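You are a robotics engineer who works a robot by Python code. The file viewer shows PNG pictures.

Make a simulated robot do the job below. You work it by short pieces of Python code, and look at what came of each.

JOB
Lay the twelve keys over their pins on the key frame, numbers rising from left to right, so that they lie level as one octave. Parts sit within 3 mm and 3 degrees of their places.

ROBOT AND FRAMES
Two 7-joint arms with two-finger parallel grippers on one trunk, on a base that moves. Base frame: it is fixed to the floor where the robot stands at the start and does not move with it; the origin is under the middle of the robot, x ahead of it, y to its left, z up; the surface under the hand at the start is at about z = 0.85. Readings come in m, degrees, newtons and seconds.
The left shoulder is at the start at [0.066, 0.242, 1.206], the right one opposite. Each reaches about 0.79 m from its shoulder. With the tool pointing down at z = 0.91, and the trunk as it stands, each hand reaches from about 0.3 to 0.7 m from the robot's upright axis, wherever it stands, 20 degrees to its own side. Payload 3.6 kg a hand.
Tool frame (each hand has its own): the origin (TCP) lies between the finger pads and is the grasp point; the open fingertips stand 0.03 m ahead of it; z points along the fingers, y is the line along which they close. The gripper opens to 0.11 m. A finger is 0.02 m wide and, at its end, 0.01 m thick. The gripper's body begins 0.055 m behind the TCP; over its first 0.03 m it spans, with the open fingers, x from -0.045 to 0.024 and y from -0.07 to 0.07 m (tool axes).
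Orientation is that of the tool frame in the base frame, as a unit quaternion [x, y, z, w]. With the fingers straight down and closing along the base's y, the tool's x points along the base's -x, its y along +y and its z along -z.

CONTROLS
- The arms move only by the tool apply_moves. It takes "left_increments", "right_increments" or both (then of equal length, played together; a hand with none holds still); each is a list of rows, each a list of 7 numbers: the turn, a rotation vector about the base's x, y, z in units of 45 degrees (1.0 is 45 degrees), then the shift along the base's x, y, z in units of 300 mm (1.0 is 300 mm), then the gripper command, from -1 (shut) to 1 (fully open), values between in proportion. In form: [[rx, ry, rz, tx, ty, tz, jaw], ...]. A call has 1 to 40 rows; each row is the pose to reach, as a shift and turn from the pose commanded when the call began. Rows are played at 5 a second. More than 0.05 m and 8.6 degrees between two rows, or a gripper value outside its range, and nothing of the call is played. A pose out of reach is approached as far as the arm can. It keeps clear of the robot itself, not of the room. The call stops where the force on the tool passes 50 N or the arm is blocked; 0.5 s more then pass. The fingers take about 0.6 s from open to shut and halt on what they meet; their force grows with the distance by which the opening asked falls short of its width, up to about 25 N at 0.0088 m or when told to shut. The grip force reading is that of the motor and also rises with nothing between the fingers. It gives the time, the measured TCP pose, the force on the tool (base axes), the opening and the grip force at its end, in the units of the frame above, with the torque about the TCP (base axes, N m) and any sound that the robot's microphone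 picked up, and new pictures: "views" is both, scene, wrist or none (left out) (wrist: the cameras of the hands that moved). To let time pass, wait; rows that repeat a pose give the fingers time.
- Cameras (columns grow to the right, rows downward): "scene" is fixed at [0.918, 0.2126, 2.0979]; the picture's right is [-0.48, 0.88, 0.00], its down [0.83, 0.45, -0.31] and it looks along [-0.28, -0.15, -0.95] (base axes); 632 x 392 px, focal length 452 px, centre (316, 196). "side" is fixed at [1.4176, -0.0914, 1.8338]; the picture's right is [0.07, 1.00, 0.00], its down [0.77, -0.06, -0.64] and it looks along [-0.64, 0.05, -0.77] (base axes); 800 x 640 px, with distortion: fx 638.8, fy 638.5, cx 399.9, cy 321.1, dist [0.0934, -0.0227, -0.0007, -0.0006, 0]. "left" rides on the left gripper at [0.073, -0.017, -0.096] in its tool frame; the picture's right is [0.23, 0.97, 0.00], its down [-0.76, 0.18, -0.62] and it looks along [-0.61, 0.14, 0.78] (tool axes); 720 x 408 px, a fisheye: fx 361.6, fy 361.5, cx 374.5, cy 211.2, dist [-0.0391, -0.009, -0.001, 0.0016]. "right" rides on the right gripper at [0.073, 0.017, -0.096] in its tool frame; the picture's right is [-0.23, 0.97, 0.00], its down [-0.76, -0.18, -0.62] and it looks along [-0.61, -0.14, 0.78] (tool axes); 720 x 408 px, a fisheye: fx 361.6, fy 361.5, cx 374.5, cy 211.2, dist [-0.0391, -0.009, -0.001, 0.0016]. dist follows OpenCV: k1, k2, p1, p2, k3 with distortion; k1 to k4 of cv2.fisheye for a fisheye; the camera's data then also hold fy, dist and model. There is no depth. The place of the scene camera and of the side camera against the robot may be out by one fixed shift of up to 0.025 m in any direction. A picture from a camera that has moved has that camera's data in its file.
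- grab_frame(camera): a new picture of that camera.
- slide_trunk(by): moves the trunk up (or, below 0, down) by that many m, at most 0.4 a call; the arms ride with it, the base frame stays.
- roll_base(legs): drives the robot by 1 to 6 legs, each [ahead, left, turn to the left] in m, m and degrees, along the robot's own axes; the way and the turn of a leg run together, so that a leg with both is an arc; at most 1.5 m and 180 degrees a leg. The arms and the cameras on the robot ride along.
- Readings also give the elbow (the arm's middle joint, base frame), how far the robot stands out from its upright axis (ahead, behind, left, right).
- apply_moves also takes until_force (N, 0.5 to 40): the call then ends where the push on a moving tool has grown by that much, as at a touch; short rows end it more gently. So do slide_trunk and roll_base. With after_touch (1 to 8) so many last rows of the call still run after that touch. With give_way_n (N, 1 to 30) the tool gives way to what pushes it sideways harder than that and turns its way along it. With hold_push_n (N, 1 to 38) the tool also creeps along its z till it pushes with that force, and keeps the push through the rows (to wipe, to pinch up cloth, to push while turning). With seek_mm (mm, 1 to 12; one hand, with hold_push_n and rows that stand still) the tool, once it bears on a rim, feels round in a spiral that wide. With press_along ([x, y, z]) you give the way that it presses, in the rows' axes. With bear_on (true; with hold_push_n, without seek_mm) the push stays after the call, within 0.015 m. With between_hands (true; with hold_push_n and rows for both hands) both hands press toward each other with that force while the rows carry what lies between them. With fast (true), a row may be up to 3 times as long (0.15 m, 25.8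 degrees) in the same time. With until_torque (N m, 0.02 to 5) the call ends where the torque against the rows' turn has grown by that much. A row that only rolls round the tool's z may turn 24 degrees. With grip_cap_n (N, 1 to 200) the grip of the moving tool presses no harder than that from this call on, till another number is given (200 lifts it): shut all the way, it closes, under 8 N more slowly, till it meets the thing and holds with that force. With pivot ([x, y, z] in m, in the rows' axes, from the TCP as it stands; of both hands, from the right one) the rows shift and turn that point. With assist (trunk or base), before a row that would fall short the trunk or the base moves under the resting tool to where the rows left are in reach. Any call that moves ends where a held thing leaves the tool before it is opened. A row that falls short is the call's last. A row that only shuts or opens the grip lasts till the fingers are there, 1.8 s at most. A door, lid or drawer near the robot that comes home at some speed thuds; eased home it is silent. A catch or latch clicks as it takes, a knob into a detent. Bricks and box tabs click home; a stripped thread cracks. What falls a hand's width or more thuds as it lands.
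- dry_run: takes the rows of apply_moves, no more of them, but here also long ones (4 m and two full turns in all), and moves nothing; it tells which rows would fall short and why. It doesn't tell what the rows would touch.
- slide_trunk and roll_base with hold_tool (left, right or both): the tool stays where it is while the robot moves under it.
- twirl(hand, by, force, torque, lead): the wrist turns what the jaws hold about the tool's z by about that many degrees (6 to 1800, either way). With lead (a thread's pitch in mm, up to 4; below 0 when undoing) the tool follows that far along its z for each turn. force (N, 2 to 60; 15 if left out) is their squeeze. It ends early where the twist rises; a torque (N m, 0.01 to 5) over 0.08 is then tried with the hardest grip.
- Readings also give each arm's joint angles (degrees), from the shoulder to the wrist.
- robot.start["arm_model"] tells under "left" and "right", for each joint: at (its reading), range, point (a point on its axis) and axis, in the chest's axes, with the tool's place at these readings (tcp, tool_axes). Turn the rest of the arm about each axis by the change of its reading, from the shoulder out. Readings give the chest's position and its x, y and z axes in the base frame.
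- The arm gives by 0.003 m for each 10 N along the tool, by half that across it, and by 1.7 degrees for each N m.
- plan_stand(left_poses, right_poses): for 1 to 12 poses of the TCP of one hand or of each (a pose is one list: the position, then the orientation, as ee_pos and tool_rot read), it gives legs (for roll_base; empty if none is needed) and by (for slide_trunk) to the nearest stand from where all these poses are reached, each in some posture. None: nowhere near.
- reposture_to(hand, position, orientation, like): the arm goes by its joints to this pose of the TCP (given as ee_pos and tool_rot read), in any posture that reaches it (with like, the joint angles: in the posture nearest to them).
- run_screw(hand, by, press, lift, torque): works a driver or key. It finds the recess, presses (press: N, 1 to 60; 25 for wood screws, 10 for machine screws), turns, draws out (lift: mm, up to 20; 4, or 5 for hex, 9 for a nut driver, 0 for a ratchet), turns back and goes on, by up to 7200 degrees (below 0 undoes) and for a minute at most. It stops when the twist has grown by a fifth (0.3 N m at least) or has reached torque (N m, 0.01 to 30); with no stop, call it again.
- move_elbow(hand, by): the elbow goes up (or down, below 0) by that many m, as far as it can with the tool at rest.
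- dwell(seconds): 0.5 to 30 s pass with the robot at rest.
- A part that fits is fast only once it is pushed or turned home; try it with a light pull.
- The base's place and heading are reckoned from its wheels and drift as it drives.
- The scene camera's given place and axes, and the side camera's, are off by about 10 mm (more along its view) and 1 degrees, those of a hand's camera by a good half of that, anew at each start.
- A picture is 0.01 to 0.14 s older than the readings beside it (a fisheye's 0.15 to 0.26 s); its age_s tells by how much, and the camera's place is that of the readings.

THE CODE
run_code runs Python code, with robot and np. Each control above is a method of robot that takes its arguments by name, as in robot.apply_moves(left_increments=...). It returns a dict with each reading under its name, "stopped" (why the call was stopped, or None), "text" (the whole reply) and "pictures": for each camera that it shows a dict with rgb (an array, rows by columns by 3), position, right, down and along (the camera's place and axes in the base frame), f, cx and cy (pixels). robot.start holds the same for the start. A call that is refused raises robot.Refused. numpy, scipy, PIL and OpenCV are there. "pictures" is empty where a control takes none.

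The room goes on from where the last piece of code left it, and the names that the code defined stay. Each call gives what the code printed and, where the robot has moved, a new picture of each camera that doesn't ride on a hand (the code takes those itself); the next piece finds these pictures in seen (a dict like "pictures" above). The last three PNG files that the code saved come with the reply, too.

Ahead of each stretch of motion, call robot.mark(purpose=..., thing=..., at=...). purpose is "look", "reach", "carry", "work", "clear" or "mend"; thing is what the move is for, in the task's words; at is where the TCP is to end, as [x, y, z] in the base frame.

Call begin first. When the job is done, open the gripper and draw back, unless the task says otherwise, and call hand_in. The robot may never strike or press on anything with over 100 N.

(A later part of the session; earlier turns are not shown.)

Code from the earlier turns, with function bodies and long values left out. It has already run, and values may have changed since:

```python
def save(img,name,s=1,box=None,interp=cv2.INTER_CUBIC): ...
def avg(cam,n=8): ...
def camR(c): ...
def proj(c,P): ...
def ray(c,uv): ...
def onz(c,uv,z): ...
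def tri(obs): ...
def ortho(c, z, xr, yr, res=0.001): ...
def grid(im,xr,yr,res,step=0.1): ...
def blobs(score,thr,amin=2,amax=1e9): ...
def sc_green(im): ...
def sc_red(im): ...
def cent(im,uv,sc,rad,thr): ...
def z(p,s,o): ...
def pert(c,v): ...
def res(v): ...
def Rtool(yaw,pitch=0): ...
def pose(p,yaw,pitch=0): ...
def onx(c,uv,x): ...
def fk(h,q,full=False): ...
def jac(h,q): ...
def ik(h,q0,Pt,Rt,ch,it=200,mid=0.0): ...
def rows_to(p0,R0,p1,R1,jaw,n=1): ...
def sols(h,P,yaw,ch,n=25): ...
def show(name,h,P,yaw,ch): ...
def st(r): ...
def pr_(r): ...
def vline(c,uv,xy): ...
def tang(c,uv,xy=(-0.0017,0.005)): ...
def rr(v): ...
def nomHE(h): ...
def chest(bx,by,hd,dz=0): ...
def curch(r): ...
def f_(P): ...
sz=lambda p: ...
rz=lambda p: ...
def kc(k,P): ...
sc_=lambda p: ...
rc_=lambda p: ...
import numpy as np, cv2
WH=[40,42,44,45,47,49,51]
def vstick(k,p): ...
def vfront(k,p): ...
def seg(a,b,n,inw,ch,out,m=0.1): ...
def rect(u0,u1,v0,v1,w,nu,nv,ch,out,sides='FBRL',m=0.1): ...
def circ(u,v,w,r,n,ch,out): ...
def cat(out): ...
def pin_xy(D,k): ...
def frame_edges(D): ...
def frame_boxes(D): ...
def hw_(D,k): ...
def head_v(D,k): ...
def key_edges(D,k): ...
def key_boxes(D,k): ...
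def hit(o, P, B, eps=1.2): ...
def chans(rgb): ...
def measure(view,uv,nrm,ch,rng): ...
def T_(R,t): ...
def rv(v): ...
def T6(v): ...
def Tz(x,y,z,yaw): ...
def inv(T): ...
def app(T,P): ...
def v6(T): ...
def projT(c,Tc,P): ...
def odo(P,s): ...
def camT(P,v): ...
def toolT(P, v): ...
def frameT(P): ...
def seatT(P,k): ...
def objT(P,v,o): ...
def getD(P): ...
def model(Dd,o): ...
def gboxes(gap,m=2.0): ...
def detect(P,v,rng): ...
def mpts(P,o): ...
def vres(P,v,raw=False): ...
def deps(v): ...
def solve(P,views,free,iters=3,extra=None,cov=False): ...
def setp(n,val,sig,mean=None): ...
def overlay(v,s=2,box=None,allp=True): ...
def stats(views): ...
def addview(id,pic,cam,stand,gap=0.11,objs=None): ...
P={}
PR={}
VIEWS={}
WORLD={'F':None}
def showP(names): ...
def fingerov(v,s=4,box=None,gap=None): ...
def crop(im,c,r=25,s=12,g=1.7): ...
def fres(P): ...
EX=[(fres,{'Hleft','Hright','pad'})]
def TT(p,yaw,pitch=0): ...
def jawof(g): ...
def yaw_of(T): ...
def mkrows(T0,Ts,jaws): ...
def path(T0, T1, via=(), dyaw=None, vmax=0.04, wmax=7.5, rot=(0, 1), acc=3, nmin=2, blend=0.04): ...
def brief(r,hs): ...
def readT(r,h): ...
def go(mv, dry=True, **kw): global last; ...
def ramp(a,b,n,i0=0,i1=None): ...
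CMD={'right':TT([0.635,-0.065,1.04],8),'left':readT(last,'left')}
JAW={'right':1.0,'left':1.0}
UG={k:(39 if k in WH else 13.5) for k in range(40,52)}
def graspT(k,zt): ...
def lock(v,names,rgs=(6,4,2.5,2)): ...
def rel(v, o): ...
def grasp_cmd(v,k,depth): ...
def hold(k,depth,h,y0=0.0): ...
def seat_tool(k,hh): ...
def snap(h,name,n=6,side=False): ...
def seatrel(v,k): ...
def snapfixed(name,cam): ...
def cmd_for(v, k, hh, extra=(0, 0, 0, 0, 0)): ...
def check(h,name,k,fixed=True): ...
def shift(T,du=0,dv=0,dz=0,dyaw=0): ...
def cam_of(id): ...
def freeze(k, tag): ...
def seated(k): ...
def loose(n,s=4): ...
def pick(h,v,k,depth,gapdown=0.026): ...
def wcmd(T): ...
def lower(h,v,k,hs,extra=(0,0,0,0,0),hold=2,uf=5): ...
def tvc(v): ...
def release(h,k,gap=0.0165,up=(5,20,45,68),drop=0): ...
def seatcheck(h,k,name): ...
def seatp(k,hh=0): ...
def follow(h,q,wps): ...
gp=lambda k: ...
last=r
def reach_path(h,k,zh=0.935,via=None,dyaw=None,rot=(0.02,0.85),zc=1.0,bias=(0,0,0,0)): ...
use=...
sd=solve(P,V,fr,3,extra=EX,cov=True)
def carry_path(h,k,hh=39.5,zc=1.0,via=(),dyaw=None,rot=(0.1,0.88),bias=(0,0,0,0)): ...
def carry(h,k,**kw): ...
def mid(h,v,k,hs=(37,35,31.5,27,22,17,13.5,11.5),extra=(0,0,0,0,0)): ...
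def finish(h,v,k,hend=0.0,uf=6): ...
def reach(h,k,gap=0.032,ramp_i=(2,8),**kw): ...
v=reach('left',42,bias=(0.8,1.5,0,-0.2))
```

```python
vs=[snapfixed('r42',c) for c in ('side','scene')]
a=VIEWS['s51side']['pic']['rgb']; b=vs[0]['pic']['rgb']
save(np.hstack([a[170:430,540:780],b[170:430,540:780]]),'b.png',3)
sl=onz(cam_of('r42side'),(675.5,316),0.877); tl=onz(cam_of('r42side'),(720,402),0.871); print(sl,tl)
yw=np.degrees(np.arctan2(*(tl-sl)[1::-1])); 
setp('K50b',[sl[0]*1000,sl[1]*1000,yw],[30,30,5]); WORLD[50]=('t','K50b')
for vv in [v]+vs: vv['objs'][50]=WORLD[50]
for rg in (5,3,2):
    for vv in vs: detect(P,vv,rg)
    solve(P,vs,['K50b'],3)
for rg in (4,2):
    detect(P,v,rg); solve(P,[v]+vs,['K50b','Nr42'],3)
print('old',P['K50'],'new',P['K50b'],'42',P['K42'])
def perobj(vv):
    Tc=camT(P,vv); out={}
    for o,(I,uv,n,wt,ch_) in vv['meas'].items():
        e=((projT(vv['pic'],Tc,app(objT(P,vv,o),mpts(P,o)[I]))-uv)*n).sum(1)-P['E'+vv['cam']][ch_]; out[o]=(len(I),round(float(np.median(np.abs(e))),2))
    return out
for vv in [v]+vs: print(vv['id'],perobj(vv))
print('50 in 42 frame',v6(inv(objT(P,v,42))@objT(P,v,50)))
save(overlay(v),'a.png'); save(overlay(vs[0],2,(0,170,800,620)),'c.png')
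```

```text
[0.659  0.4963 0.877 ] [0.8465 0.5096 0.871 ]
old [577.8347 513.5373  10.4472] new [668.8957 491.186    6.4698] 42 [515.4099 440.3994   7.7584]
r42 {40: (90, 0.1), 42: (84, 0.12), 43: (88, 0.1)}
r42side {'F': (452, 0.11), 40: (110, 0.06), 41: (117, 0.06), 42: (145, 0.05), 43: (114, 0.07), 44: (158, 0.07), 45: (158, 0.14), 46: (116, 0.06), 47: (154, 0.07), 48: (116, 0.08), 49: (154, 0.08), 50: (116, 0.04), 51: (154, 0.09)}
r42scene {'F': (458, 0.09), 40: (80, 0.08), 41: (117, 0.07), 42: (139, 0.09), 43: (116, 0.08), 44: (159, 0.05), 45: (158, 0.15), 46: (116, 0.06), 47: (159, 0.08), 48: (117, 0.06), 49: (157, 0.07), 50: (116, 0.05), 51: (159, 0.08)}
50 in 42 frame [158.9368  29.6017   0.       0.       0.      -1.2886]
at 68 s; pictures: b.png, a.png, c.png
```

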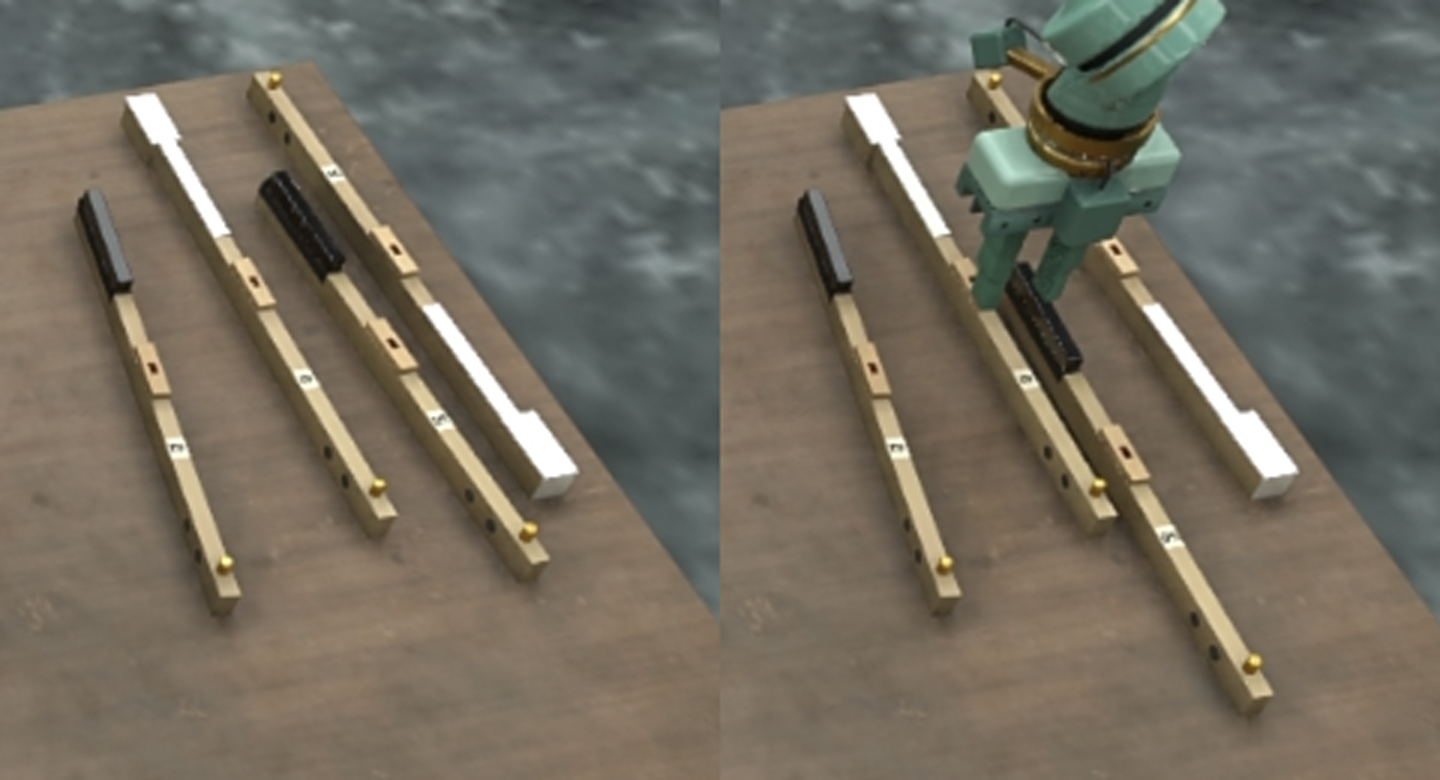

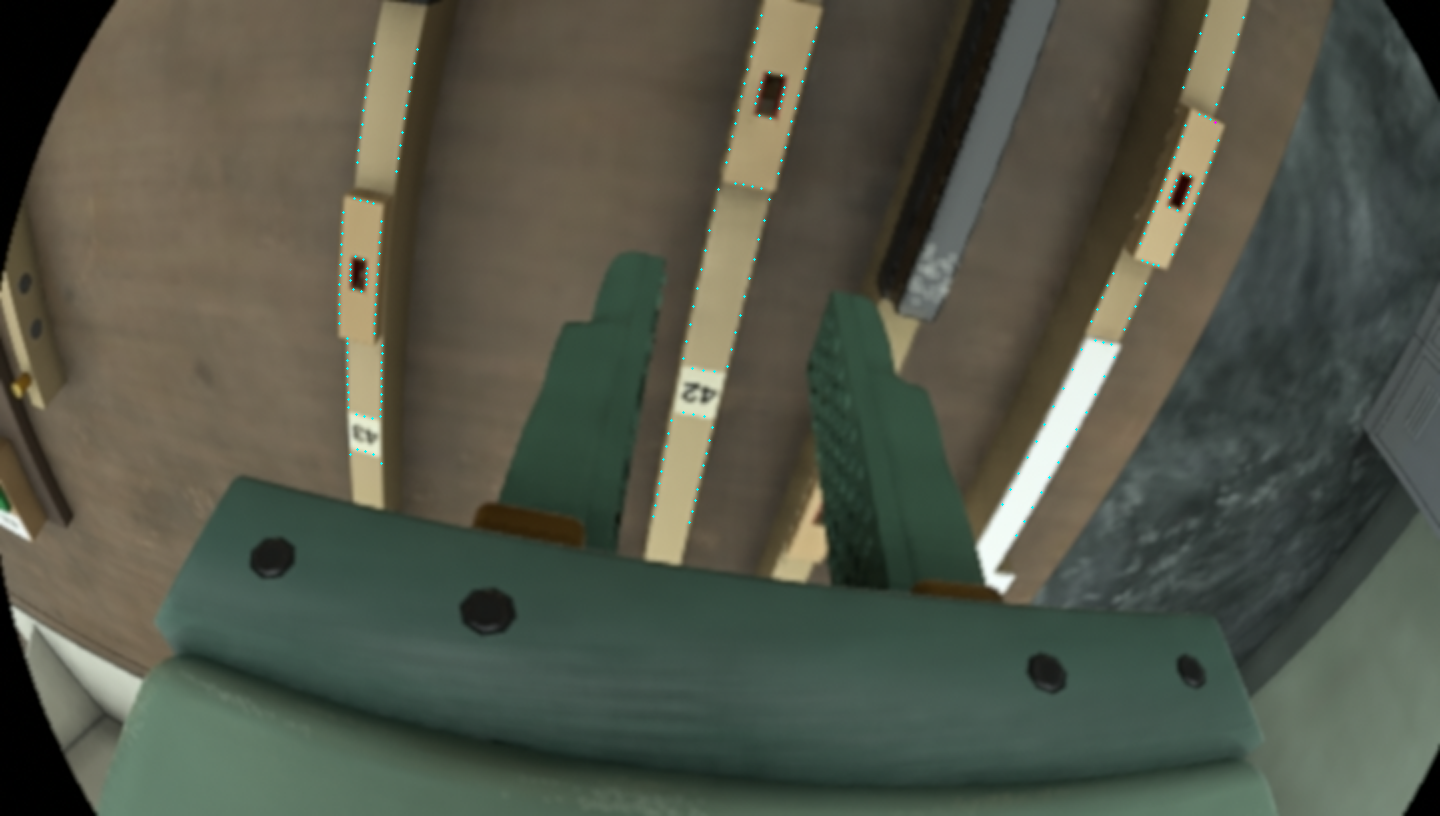

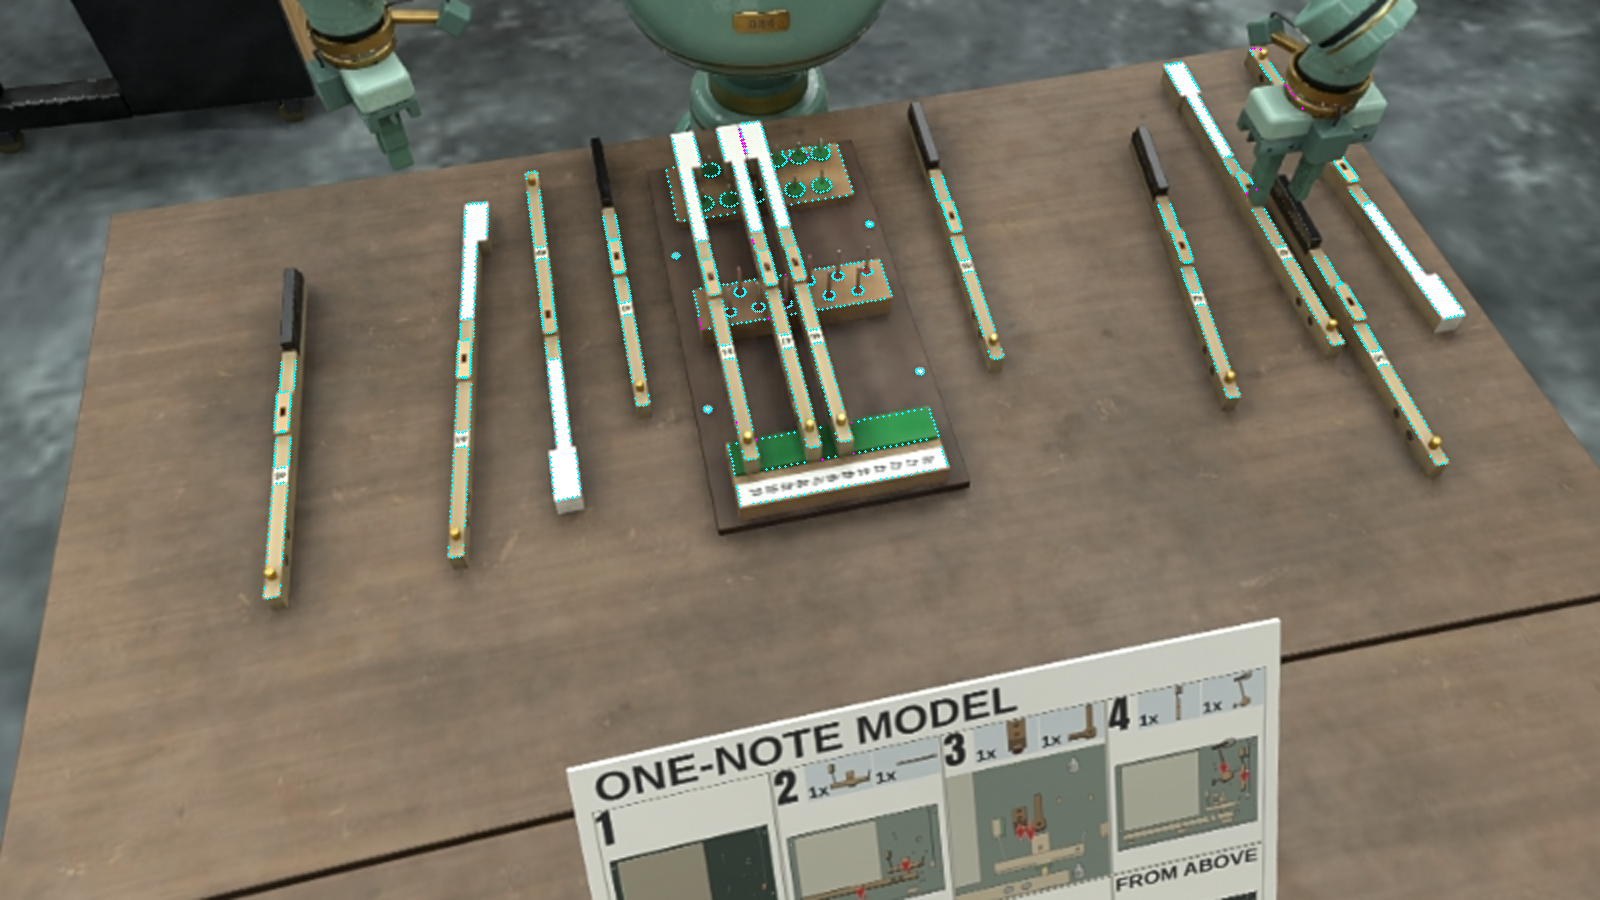

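```python
def pick(h,v,k,depth,gapdown=0.024,early=False):
    T1=grasp_cmd(v,k,depth); Ts=path(CMD[h],T1,vmax=0.016,acc=2); n=len(Ts)
    r=go({h:(Ts+[T1],(ramp(JAW[h],jawof(gapdown),n,0,0) if early else ramp(JAW[h],jawof(gapdown),n))+[-1])})
    assert 0.009<r[h+'_finger_gap']<0.0135
    hold(k,depth,h); w=snap(h,'g%d'%k); loose('g%d'%k,2); lock(w,['Ng%d'%k,'G%d'%k],(8,5,3,2,2)); stats([w]); print('G',np.round(P['G%d'%k],2)); freeze(k,'g'); return w
w=pick('left',v,42,13,0.019,True)
v=carry('left',42,bias=(1.0,0.5,0,0))
```

```text
left t 70.0 pos [0.5539, 0.4468, 0.8887] cmd [0.5548 0.4469 0.889 ] yaw 7.34/7.23 F [1.0, 1.0, 1.3] M [0.03, -0.05, 0.0] gap 0.0115 25.1 q [96, 79, -121, 97, 105, -69, 45] chest z 1.2459
  >> {"left joints allow a turn about the tool's z of": [210.0, -130.0]}
g42 left 196 mad 0.14 in 0.98 [-1.42 -0.51 -0.04 -0.03 -0.05 -0.07]
G [-37.66  -0.15 -40.68  -0.07   0.02  -0.18]
left t 74.3 pos [0.6519, 0.0178, 0.966] cmd [0.6509 0.019  0.9677] yaw 8.60/8.41 F [0.2, 0.2, -0.8] M [0.02, -0.02, -0.04] gap 0.0115 24.7 q [101, 17, -113, 90, 118, -82, 103] chest z 1.2448
  >> {'left_mean force': [-0.11, 0.13, -1.13], 'right_mean force': [0.02, -0.11, 0.0], "left joints allow a turn about the tool's z of": [290.0, -90.0]}
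h42 left 563 mad 0.16 in 0.93 [ 0.41 -2.12 -1.62  0.06  0.05 -0.08]
G [-37.88  -0.23 -40.39  -0.23   0.2   -0.27] key vs seat [ 0.86 -0.16 38.35 -0.08  0.19  0.16]
tvc [ 0.09 -0.48 -1.44  0.09  0.01  0.25]
at 74 s; pictures: scene, side, a.png
```

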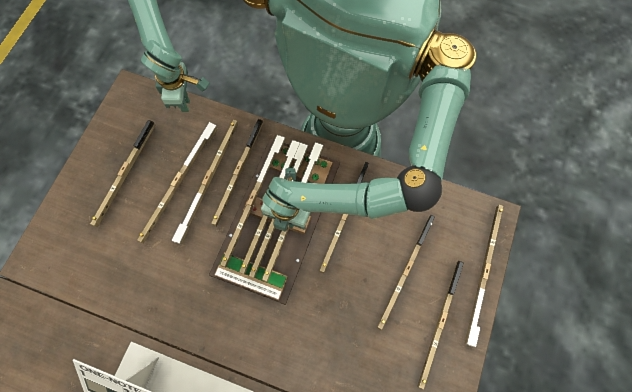

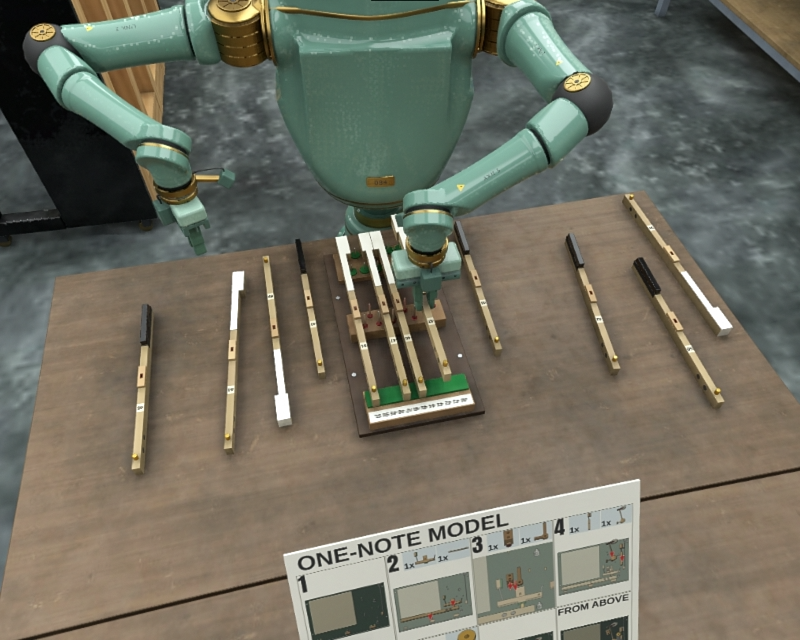

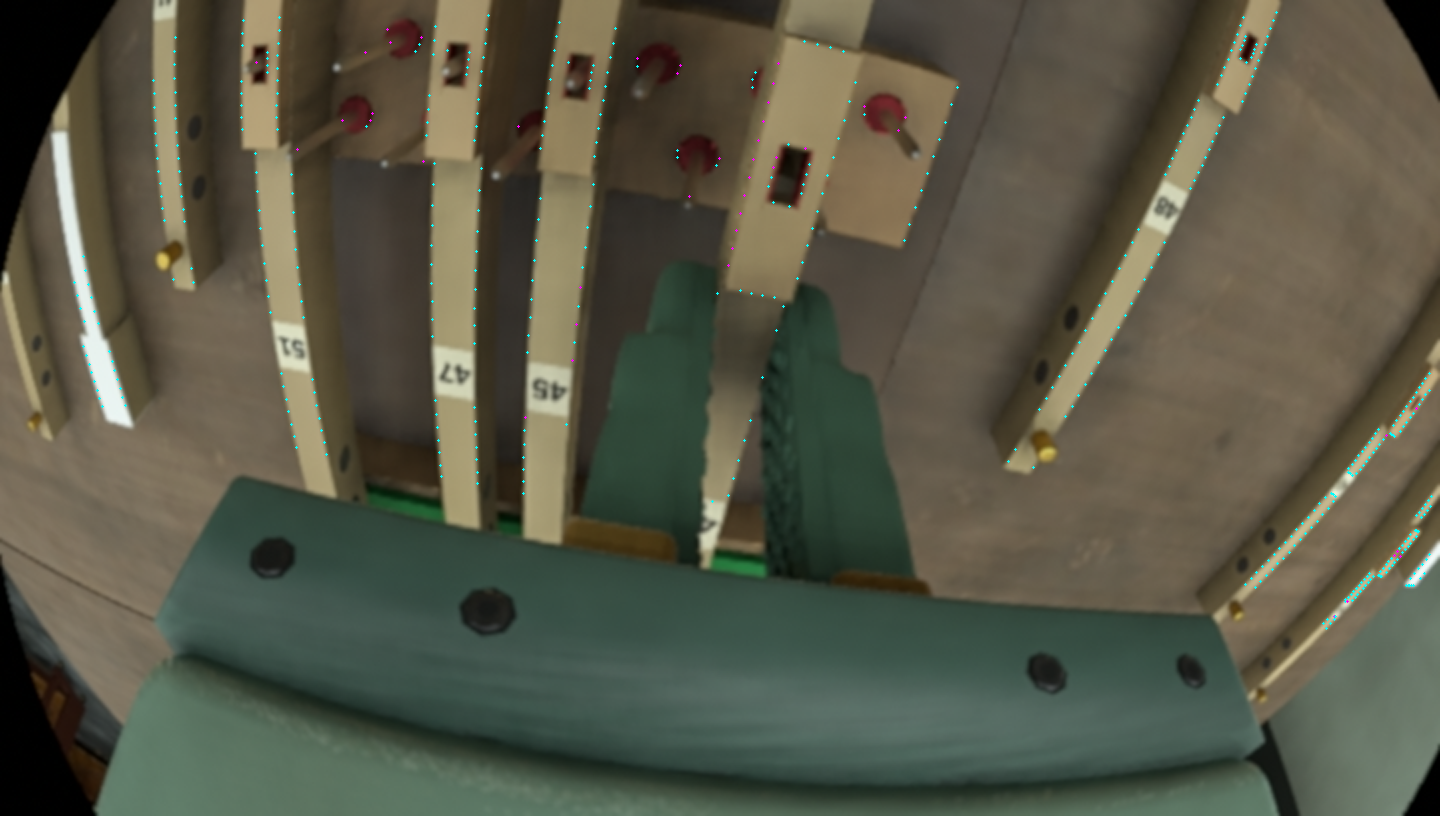

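```python
def inline(v,k):
    s=seatrel(v,k); fm=s[1]-np.radians(s[5])*(178 if k in WH else 154); print('front mortise off %.2f'%fm)
    return abs(s[0])<0.9 and abs(s[1])<0.8 and abs(s[5])<0.7 and abs(s[4])<0.7 and last['stopped'] is None
v=mid('left',v,42)
if inline(v,42): v=finish('left',v,42)
```

```text
left t 76.8 pos [0.6506, 0.0191, 0.9387] cmd [0.6499 0.0188 0.941 ] yaw 8.15/8.25 F [2.3, -1.6, -1.8] M [0.01, -0.17, 0.02] gap 0.0115 25.1 q [98, 16, -113, 89, 115, -80, 102] chest z 1.2448
  >> {'left_mean force': [2.25, 0.29, -0.3], 'right_mean force': [0.09, -0.07, 0.05], "left joints allow a turn about the tool's z of": [280.0, -90.0]}
m42 left 609 mad 0.17 in 0.98 [ 0.19 -2.49 -0.46 -0.03 -0.03 -0.  ]
G [-37.55   0.02 -41.06  -0.13   0.08  -0.26] key vs seat [-0.5  -0.26 10.59  0.06 -0.14 -0.35]
tvc [-0.76 -1.2  -1.66  0.04 -0.01 -0.11]
front mortise off 0.84
finish du 0.75 dv 0.24 dyaw 0.35 dist 10.6
left t 78.6 pos [0.6499, 0.0172, 0.93] cmd [0.6506 0.0192 0.9304] yaw 8.49/8.61 F [-0.7, 2.2, 0.0] M [0.01, 0.03, -0.06] gap 0.0115 25.0 q [96, 16, -114, 88, 114, -79, 102] chest z 1.2448
  >> {'left_mean force': [-0.1, 1.65, -0.33], 'right_mean force': [-0.08, 0.24, -0.28], "left joints allow a turn about the tool's z of": [280.0, -90.0]}
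e42 left 549 mad 0.20 in 0.97 [-0.65 -1.76  0.09  0.01  0.01 -0.11]
G [-37.59   0.13 -41.07  -0.1    0.14  -0.34] key vs seat [-0.5  -0.34  1.03  0.05 -0.15 -0.  ]
tvc [-1.52 -1.3  -0.58 -0.   -0.08 -0.04]
at 79 s; pictures: scene, side, a.png
```

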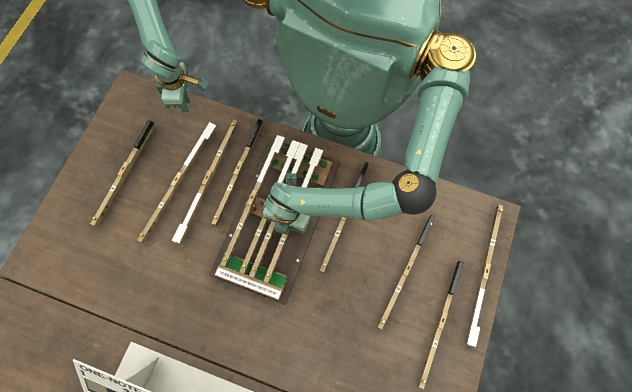

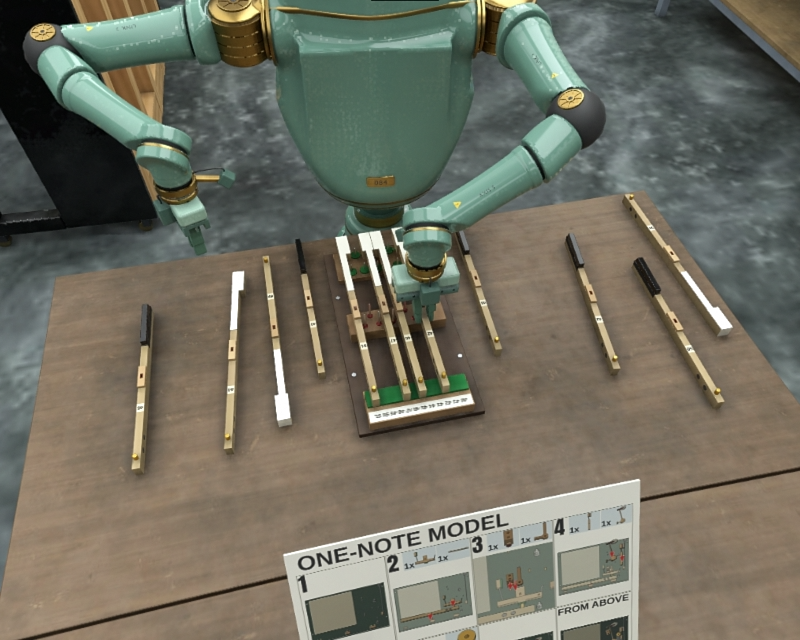

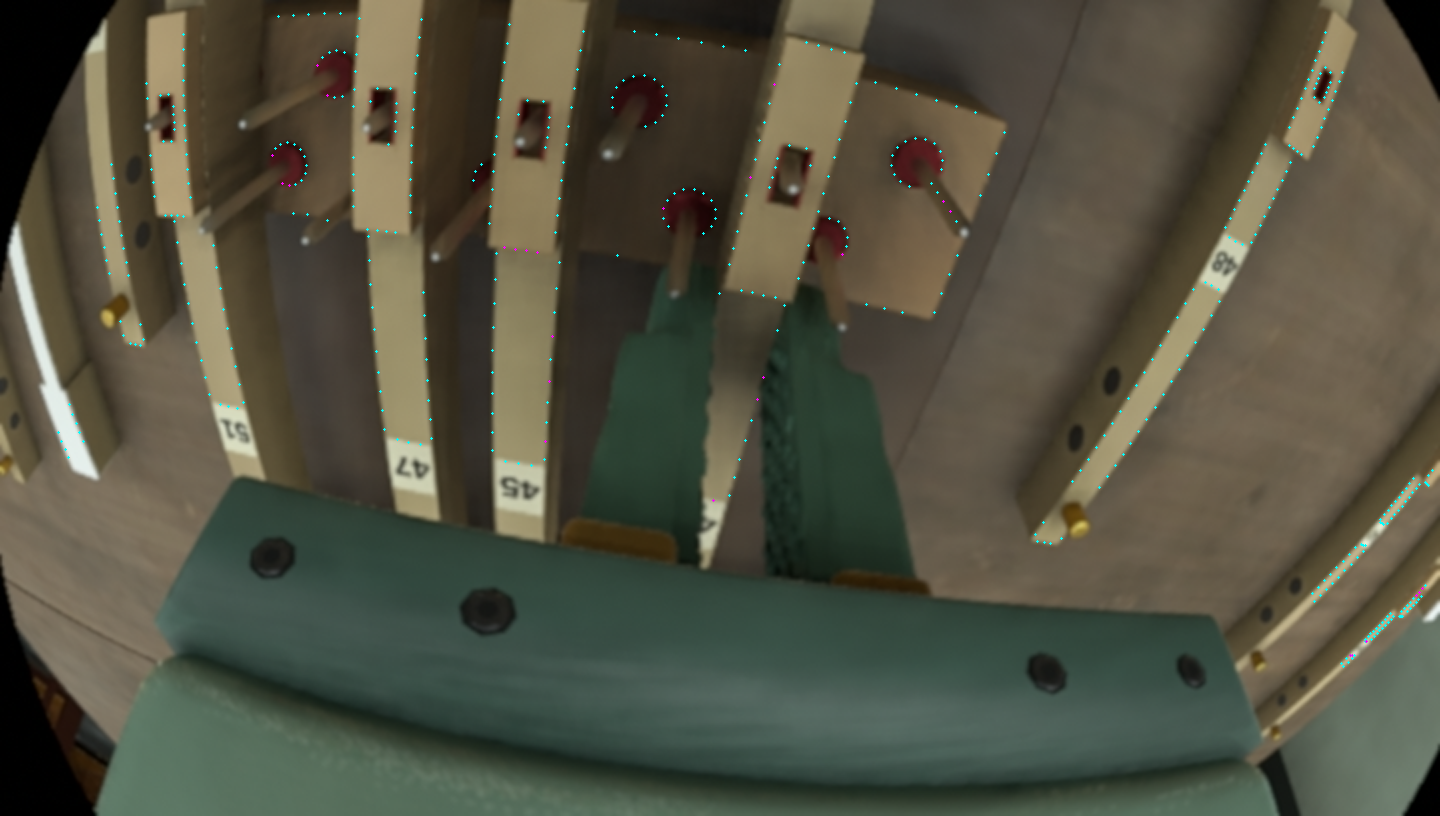

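```python
def audit(name):
    bad=[]
    for c in('side','scene'):
        vv=VIEWS[name+c]; detect(P,vv,2.0); po=perobj(vv)
        for o in WORLD:
            if o not in po or po[o][1]>0.3: bad.append((c,o,po.get(o)))
    print('audit',bad or 'all as modelled'); return bad
r=release('left',42); v=seatcheck('left',42,'s42'); bad=audit('s42')
if not any(b[1]==40 for b in bad): v=reach('left',40,dyaw=-179,rot=(0.0,0.9))
```

```text
left t 80.3 pos [0.6502, 0.0204, 0.9961] cmd [0.6506 0.0192 0.9984] yaw 8.49/8.61 F [0.2, 0.7, 0.5] M [0.01, -0.02, 0.01] gap 0.0162 0.1 q [104, 18, -112, 92, 122, -84, 104] chest z 1.2448
  >> {"left joints allow a turn about the tool's z of": [310.0, -90.0]}
s42 left 840 mad 0.14 in 0.99 [-0.19 -4.12  3.88 -0.13 -0.08 -0.02]
seated 42 [-0.35 -0.37 -0.34 -0.23 -0.04 -0.02]
audit all as modelled
left t 86.5 pos [0.4555, 0.5381, 0.933] cmd [0.4557 0.5393 0.935 ] yaw -170.71/-170.63 F [0.4, 0.2, -0.1] M [-0.02, -0.03, -0.03] gap 0.0318 0.1 q [97, 102, -113, 101, 108, -81, -148] chest z 1.2454
  >> {'left_mean force': [0.09, -0.17, -0.05], 'right_mean force': [-0.41, -0.35, 0.18], "left joints allow a turn about the tool's z of": [20.0, -320.0]}
r40 left 97 mad 0.12 in 0.97 [ 0.39 -1.63  0.8   0.06  0.11 -0.01]
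key in tool [-42.96  -0.21 -84.96   0.21   0.16  -0.01] [ 3.72  0.53 -2.85 -0.21 -0.16  0.01]
at 87 s; pictures: scene, side, a.png
```

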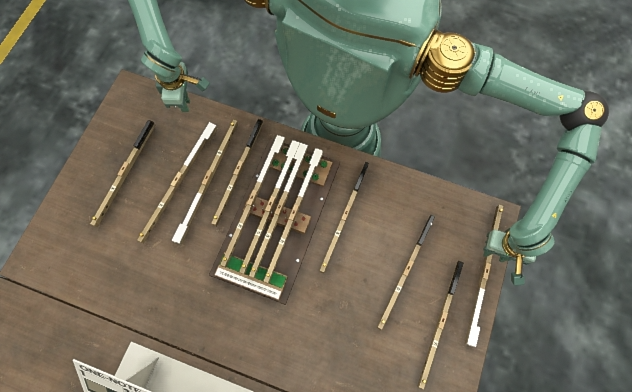

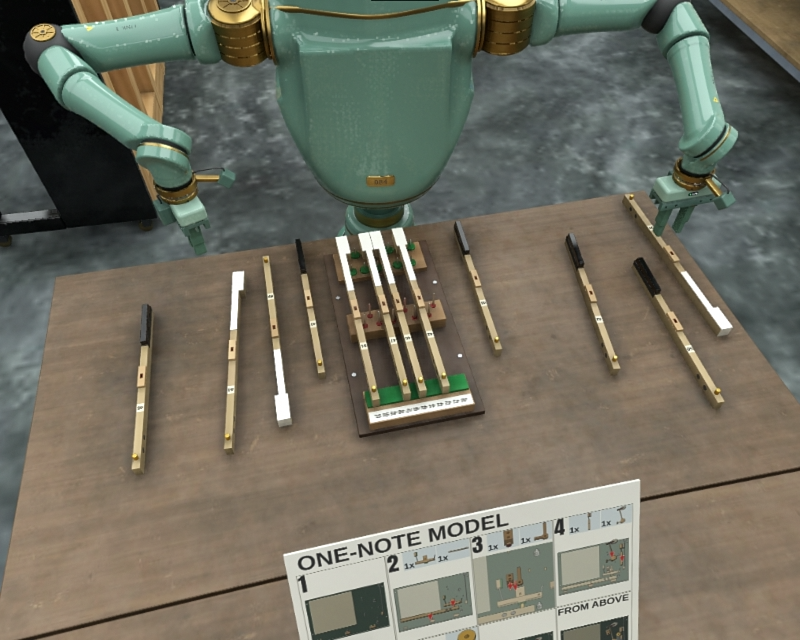

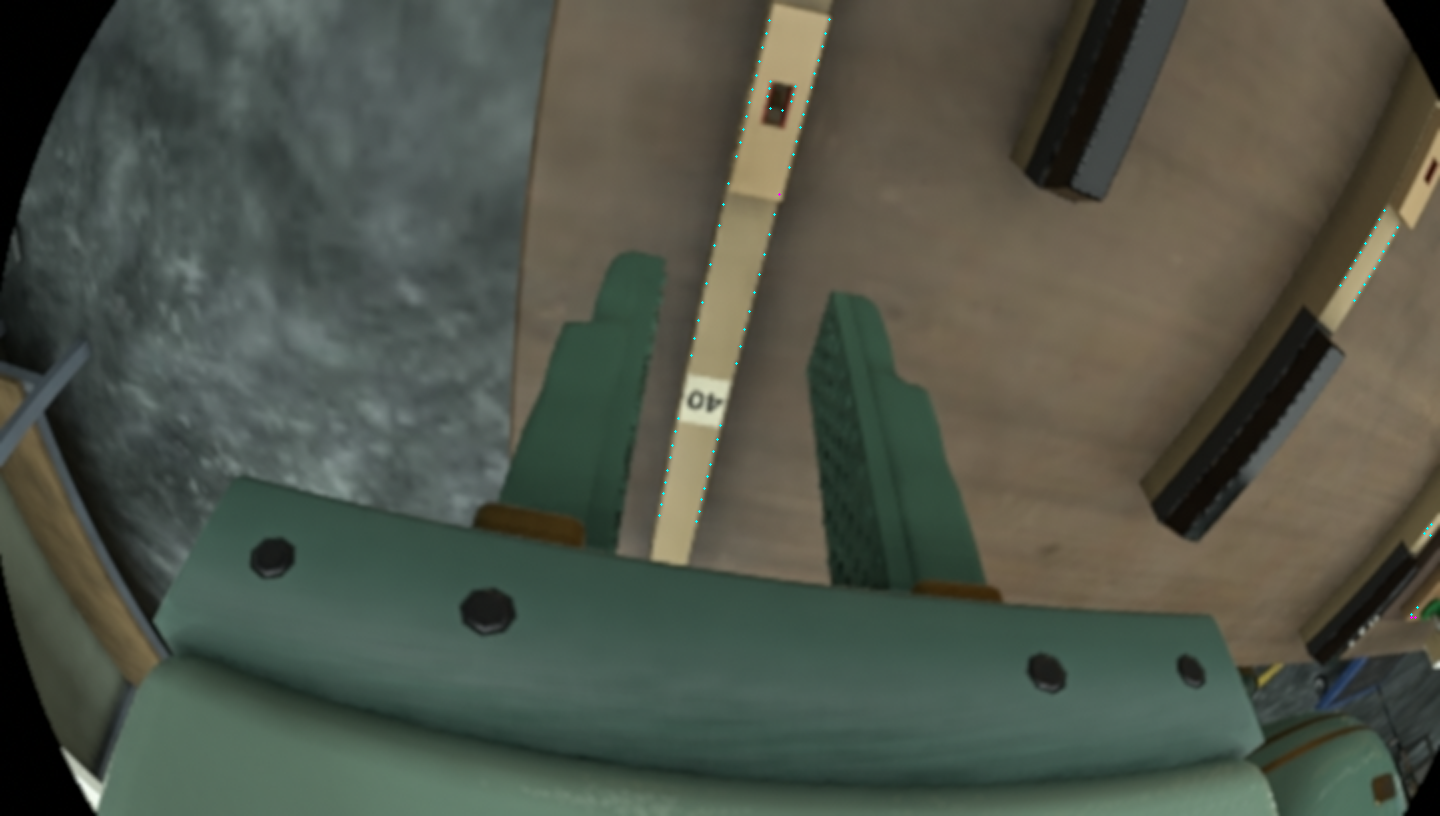

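```python
def relock(v,k):
    n='N'+v['id']; best=None
    for du in (-6,-3,0,3,6):
        d=(v['T'][:3,:3].T@(odo(P,v['stand'])[:3,:3].T@objT(P,v,k)[:3,0]))*du; P[n]=np.r_[d,0,0,0]
        lock(v,[n],(4,2.5,2)); I,uv,nn,wt,ch_=v['meas'][k]; e=vres(P,v,True); sc=(np.abs(e)<0.6).sum()
        print(du,sc,np.round(rel(v,k),2))
        if best is None or sc>best[0]: best=(sc,P[n].copy())
    P[n]=best[1]; lock(v,[n],(2,))
relock(v,40); print('key in tool',np.round(rel(v,40),2),tvc(v)); save(overlay(v,3,(280,0,500,290)),'a.png')
for c in('side','scene'): snapfixed('r40',c)
audit('r40')
```

```text
-6 122 [-38.95  -0.22 -85.22   0.17   0.05   0.02]
-3 122 [-38.95  -0.22 -85.22   0.17   0.05   0.01]
0 94 [-42.96  -0.21 -84.94   0.21   0.16  -0.01]
3 75 [-49.04  -0.15 -84.8    0.36   0.35   0.02]
6 74 [-49.05  -0.15 -84.79   0.35   0.35   0.02]
key in tool [-38.95  -0.22 -85.22   0.18   0.05   0.02] [-0.13  0.47 -2.67 -0.18 -0.05 -0.02]
audit all as modelled
at 87 s; pictures: a.png
```

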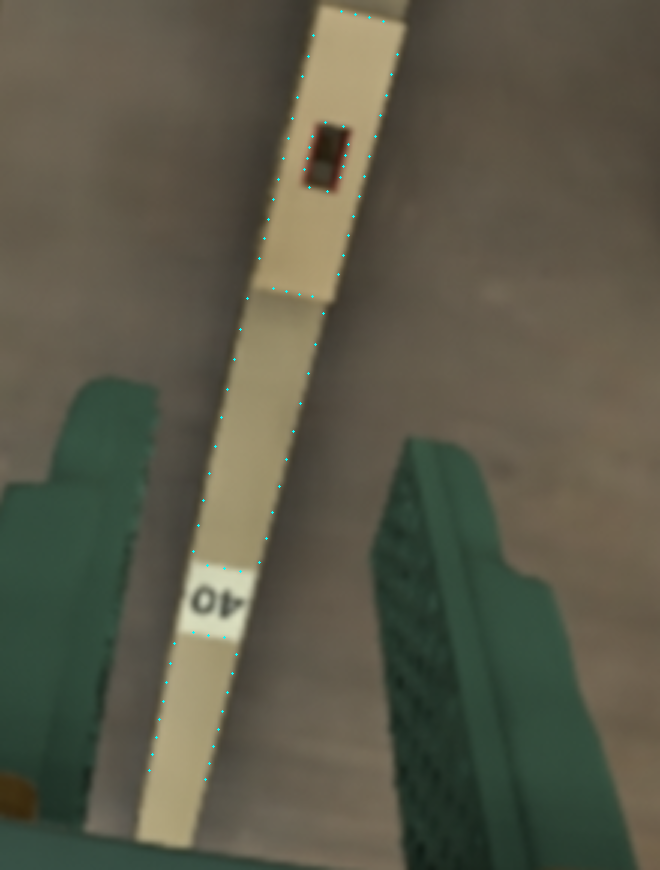

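```python
def BA(extra_views=()):
    global sd
    for n in extra_views:
        if n not in use: use.append(n)
    V=[VIEWS[n] for n in use]; fr=sorted(set().union(*[deps(x) for x in V])|{'pad'})
    sd=solve(P,V,fr,3,extra=EX,cov=True); showP(['F','zt','Hleft','Hright','OA','pad'])
for n in ['h51','h42','r42','r40','m42','m51']: PR['N'+n]=(np.zeros(6),np.array([.7,.7,.7,.12,.12,.12]))
BA(['h51','h51side','h51scene','h42','h42side','h42scene','m42','m42side','m42scene','r42','r40'])
for n in ['r51','h51','h42','m42','r42','r40','Aleft']: print(n,np.round(P['N'+n],2),tvc(VIEWS[n]) if n!='Aleft' else '')
print('key in tool',np.round(rel(v,40),2))
w=pick('left',v,40,15)
v=carry('left',40,dyaw=179,rot=(0.1,0.93),bias=(0,0,0,0))
```

```text
F [621.18 -35.66 887.63   8.62] [0.38 0.39 0.43 0.05]
zt [847.21] [0.43]
Hleft [ 1.88  2.94  0.83 -0.16 -0.11  0.57] [0.14 0.25 0.36 0.04 0.04 0.05]
Hright [-4.01 -1.79 18.27  0.55  0.69 -0.28] [0.13 0.25 0.36 0.05 0.05 0.05]
OA [ 1.19 -4.18  0.2 ] [0.49 0.94 0.06]
pad [ 9.78  0.9  30.74] [0.06 0.1  0.38]
r51 [ 0.11  0.62 -0.41  0.09  0.05 -0.06] [-0.55 -1.98  0.71  0.03  0.11  0.37]
h51 [ 0.36 -0.15 -0.91  0.04  0.04  0.02] [-0.82 -1.75 -1.3  -0.22  0.07 -0.05]
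h42 [ 0.54 -1.43 -1.28  0.09  0.06 -0.11] [ 0.74 -0.17 -1.31  0.07  0.04  0.28]
m42 [ 0.27 -1.73 -0.09  0.01 -0.01 -0.03] [-0.04 -0.91 -1.52  0.03  0.03 -0.08]
r42 [ 0.48 -0.41  0.32  0.07  0.02 -0.11] [-0.27  0.8  -0.73 -0.16 -0.06  0.23]
r40 [ 1.03 -2.55 -0.64  0.2   0.15  0.01] [ 1.75  0.82 -2.5  -0.2  -0.01  0.02]
Aleft [-0.19 -0.59 -0.12  0.05  0.02 -0.04] 
key in tool [-39.27  -0.33 -85.29   0.2    0.01   0.16]
left t 88.2 pos [0.4535, 0.5407, 0.8872] cmd [0.4559 0.5396 0.8887] yaw -170.71/-170.47 F [-0.9, -0.2, 0.2] M [0.03, -0.11, -0.05] gap 0.0115 25.1 q [93, 97, -119, 96, 105, -69, -152] chest z 1.2453
  >> {"left joints allow a turn about the tool's z of": [20.0, -320.0]}
g40 left 58 mad 0.17 in 1.00 [-0.49 -0.76  0.64  0.03 -0.07 -0.07]
G [-39.92  -0.2  -39.46  -0.03   0.16  -0.01]
left t 95.0 pos [0.649, 0.0473, 0.9655] cmd [0.6482 0.0469 0.9667] yaw 8.60/8.42 F [1.3, 0.6, -1.1] M [0.01, 0.0, 0.01] gap 0.0115 25.1 q [98, 22, -110, 93, 116, -85, 103] chest z 1.2455
  >> {'left_mean force': [-0.19, 0.03, -0.86], 'right_mean force': [0.12, -0.16, 0.16], "left joints allow a turn about the tool's z of": [290.0, -90.0]}
h40 left 683 mad 0.14 in 0.96 [ 0.61 -1.49  0.1  -0.04 -0.36  0.41]
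G [-40.17  -0.13 -39.16  -0.18   0.34   0.24] key vs seat [ 1.73 -0.88 38.76 -0.15  0.33 -0.07]
tvc [ 2.07 -1.15 -1.15 -0.01  0.15 -0.32]
at 95 s; pictures: scene, side, a.png
```

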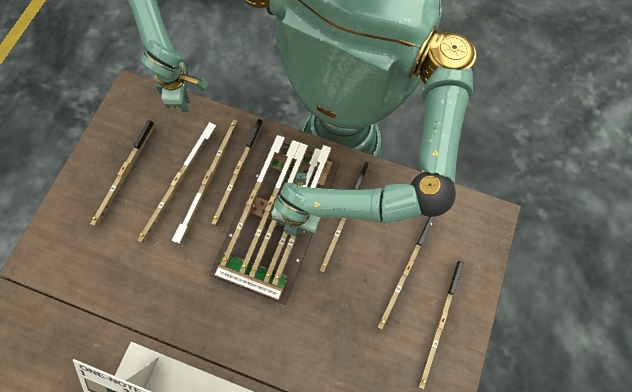

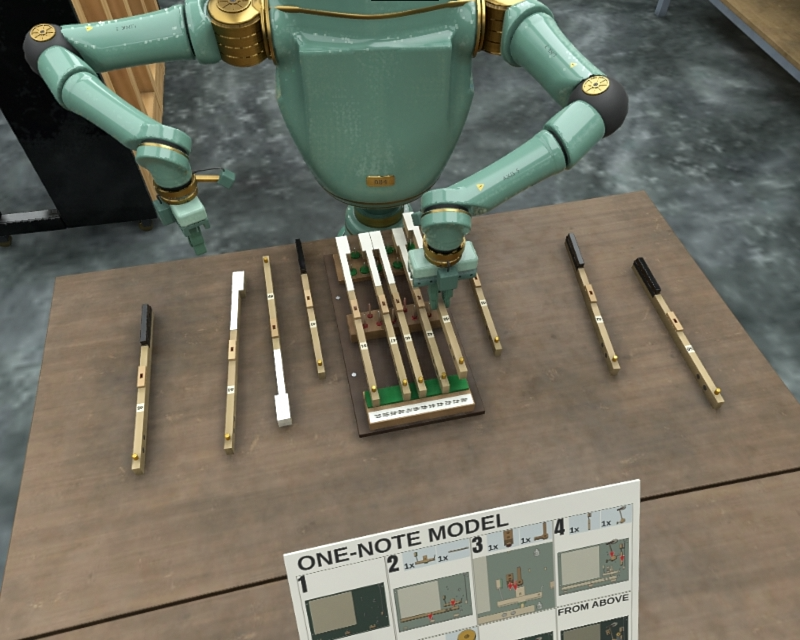

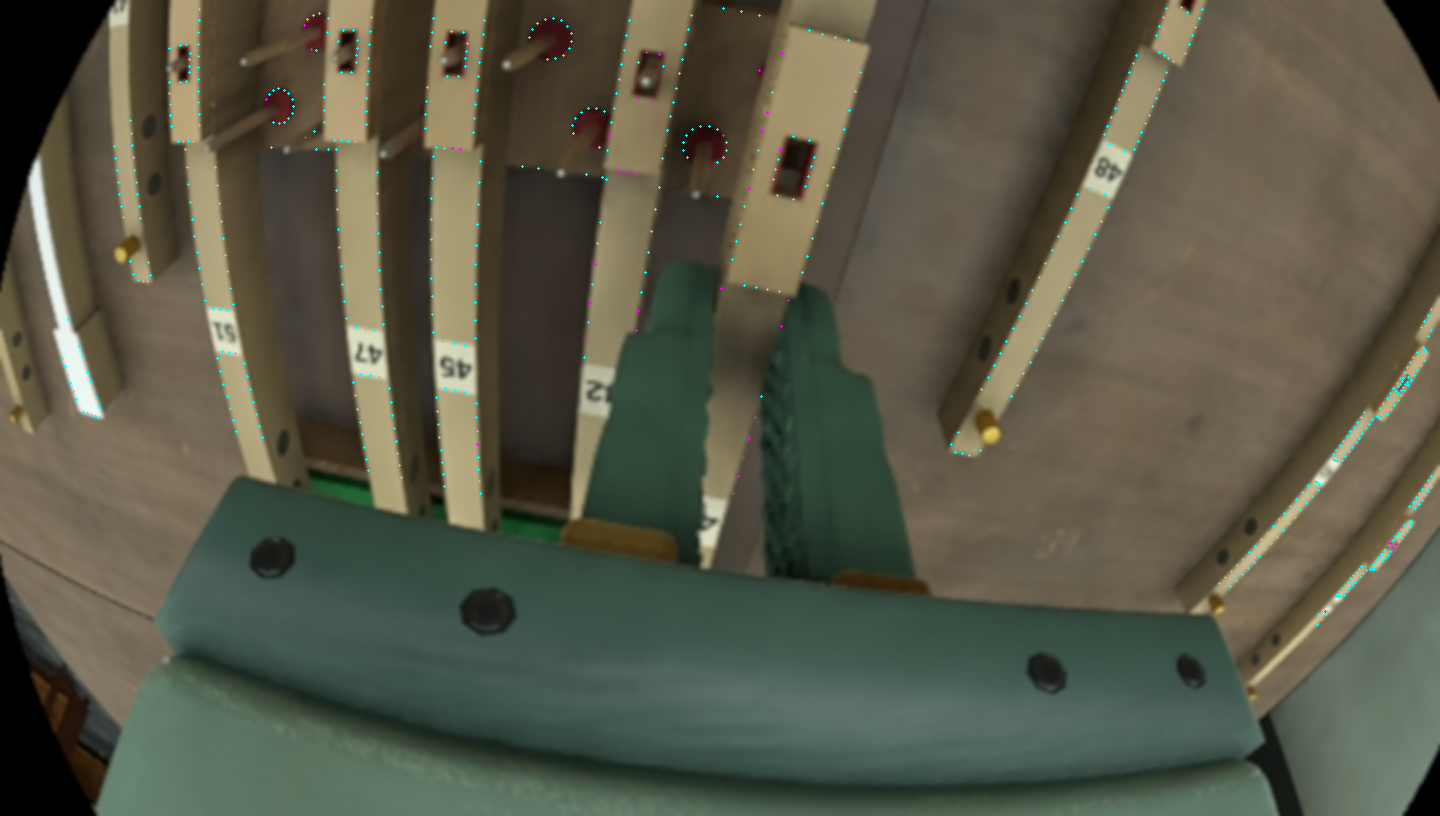

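```python
v=mid('left',v,40,extra=(0.9,0,0,0,0))
if inline(v,40): v=finish('left',v,40)
```

```text
left t 97.2 pos [0.6484, 0.049, 0.9371] cmd [0.647  0.0475 0.9397] yaw 8.72/8.49 F [2.9, -1.3, -0.4] M [-0.09, -0.05, 0.04] gap 0.0115 25.1 q [95, 22, -110, 92, 112, -82, 103] chest z 1.2455
  >> {'left_mean force': [2.75, -0.36, 0.48], 'right_mean force': [0.1, 0.28, 0.38], "left joints allow a turn about the tool's z of": [280.0, -90.0]}
m40 left 580 mad 0.17 in 0.96 [ 0.76 -1.61  0.12  0.02  0.04 -0.2 ]
G [-39.87   0.01 -39.84  -0.08   0.19  -0.25] key vs seat [-0.46  0.2  10.83  0.04 -0.34  0.05]
tvc [ 0.28 -0.68 -1.   -0.07 -0.04  0.23]
front mortise off 0.04
finish du 0.91 dv -0.22 dyaw -0.02 dist 10.8
left t 99.0 pos [0.6484, 0.0475, 0.9275] cmd [0.648  0.0475 0.9288] yaw 8.60/8.47 F [1.1, -0.7, -2.1] M [-0.07, -0.04, 0.05] gap 0.0115 24.5 q [94, 22, -111, 91, 110, -81, 102] chest z 1.2455
  >> {'left_mean force': [0.17, -0.74, -0.76], 'right_mean force': [-0.25, 0.0, 0.01], "left joints allow a turn about the tool's z of": [280.0, -90.0]}
e40 left 504 mad 0.17 in 0.95 [-0.51 -1.78  0.21 -0.07  0.14  0.03]
G [-39.87   0.01 -39.8   -0.1    0.17  -0.15] key vs seat [-0.31  0.21 -0.14  0.13 -0.24  0.03]
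tvc [-0.4  -0.61 -1.26  0.04  0.07  0.13]
at 99 s; pictures: scene, side, a.png
```

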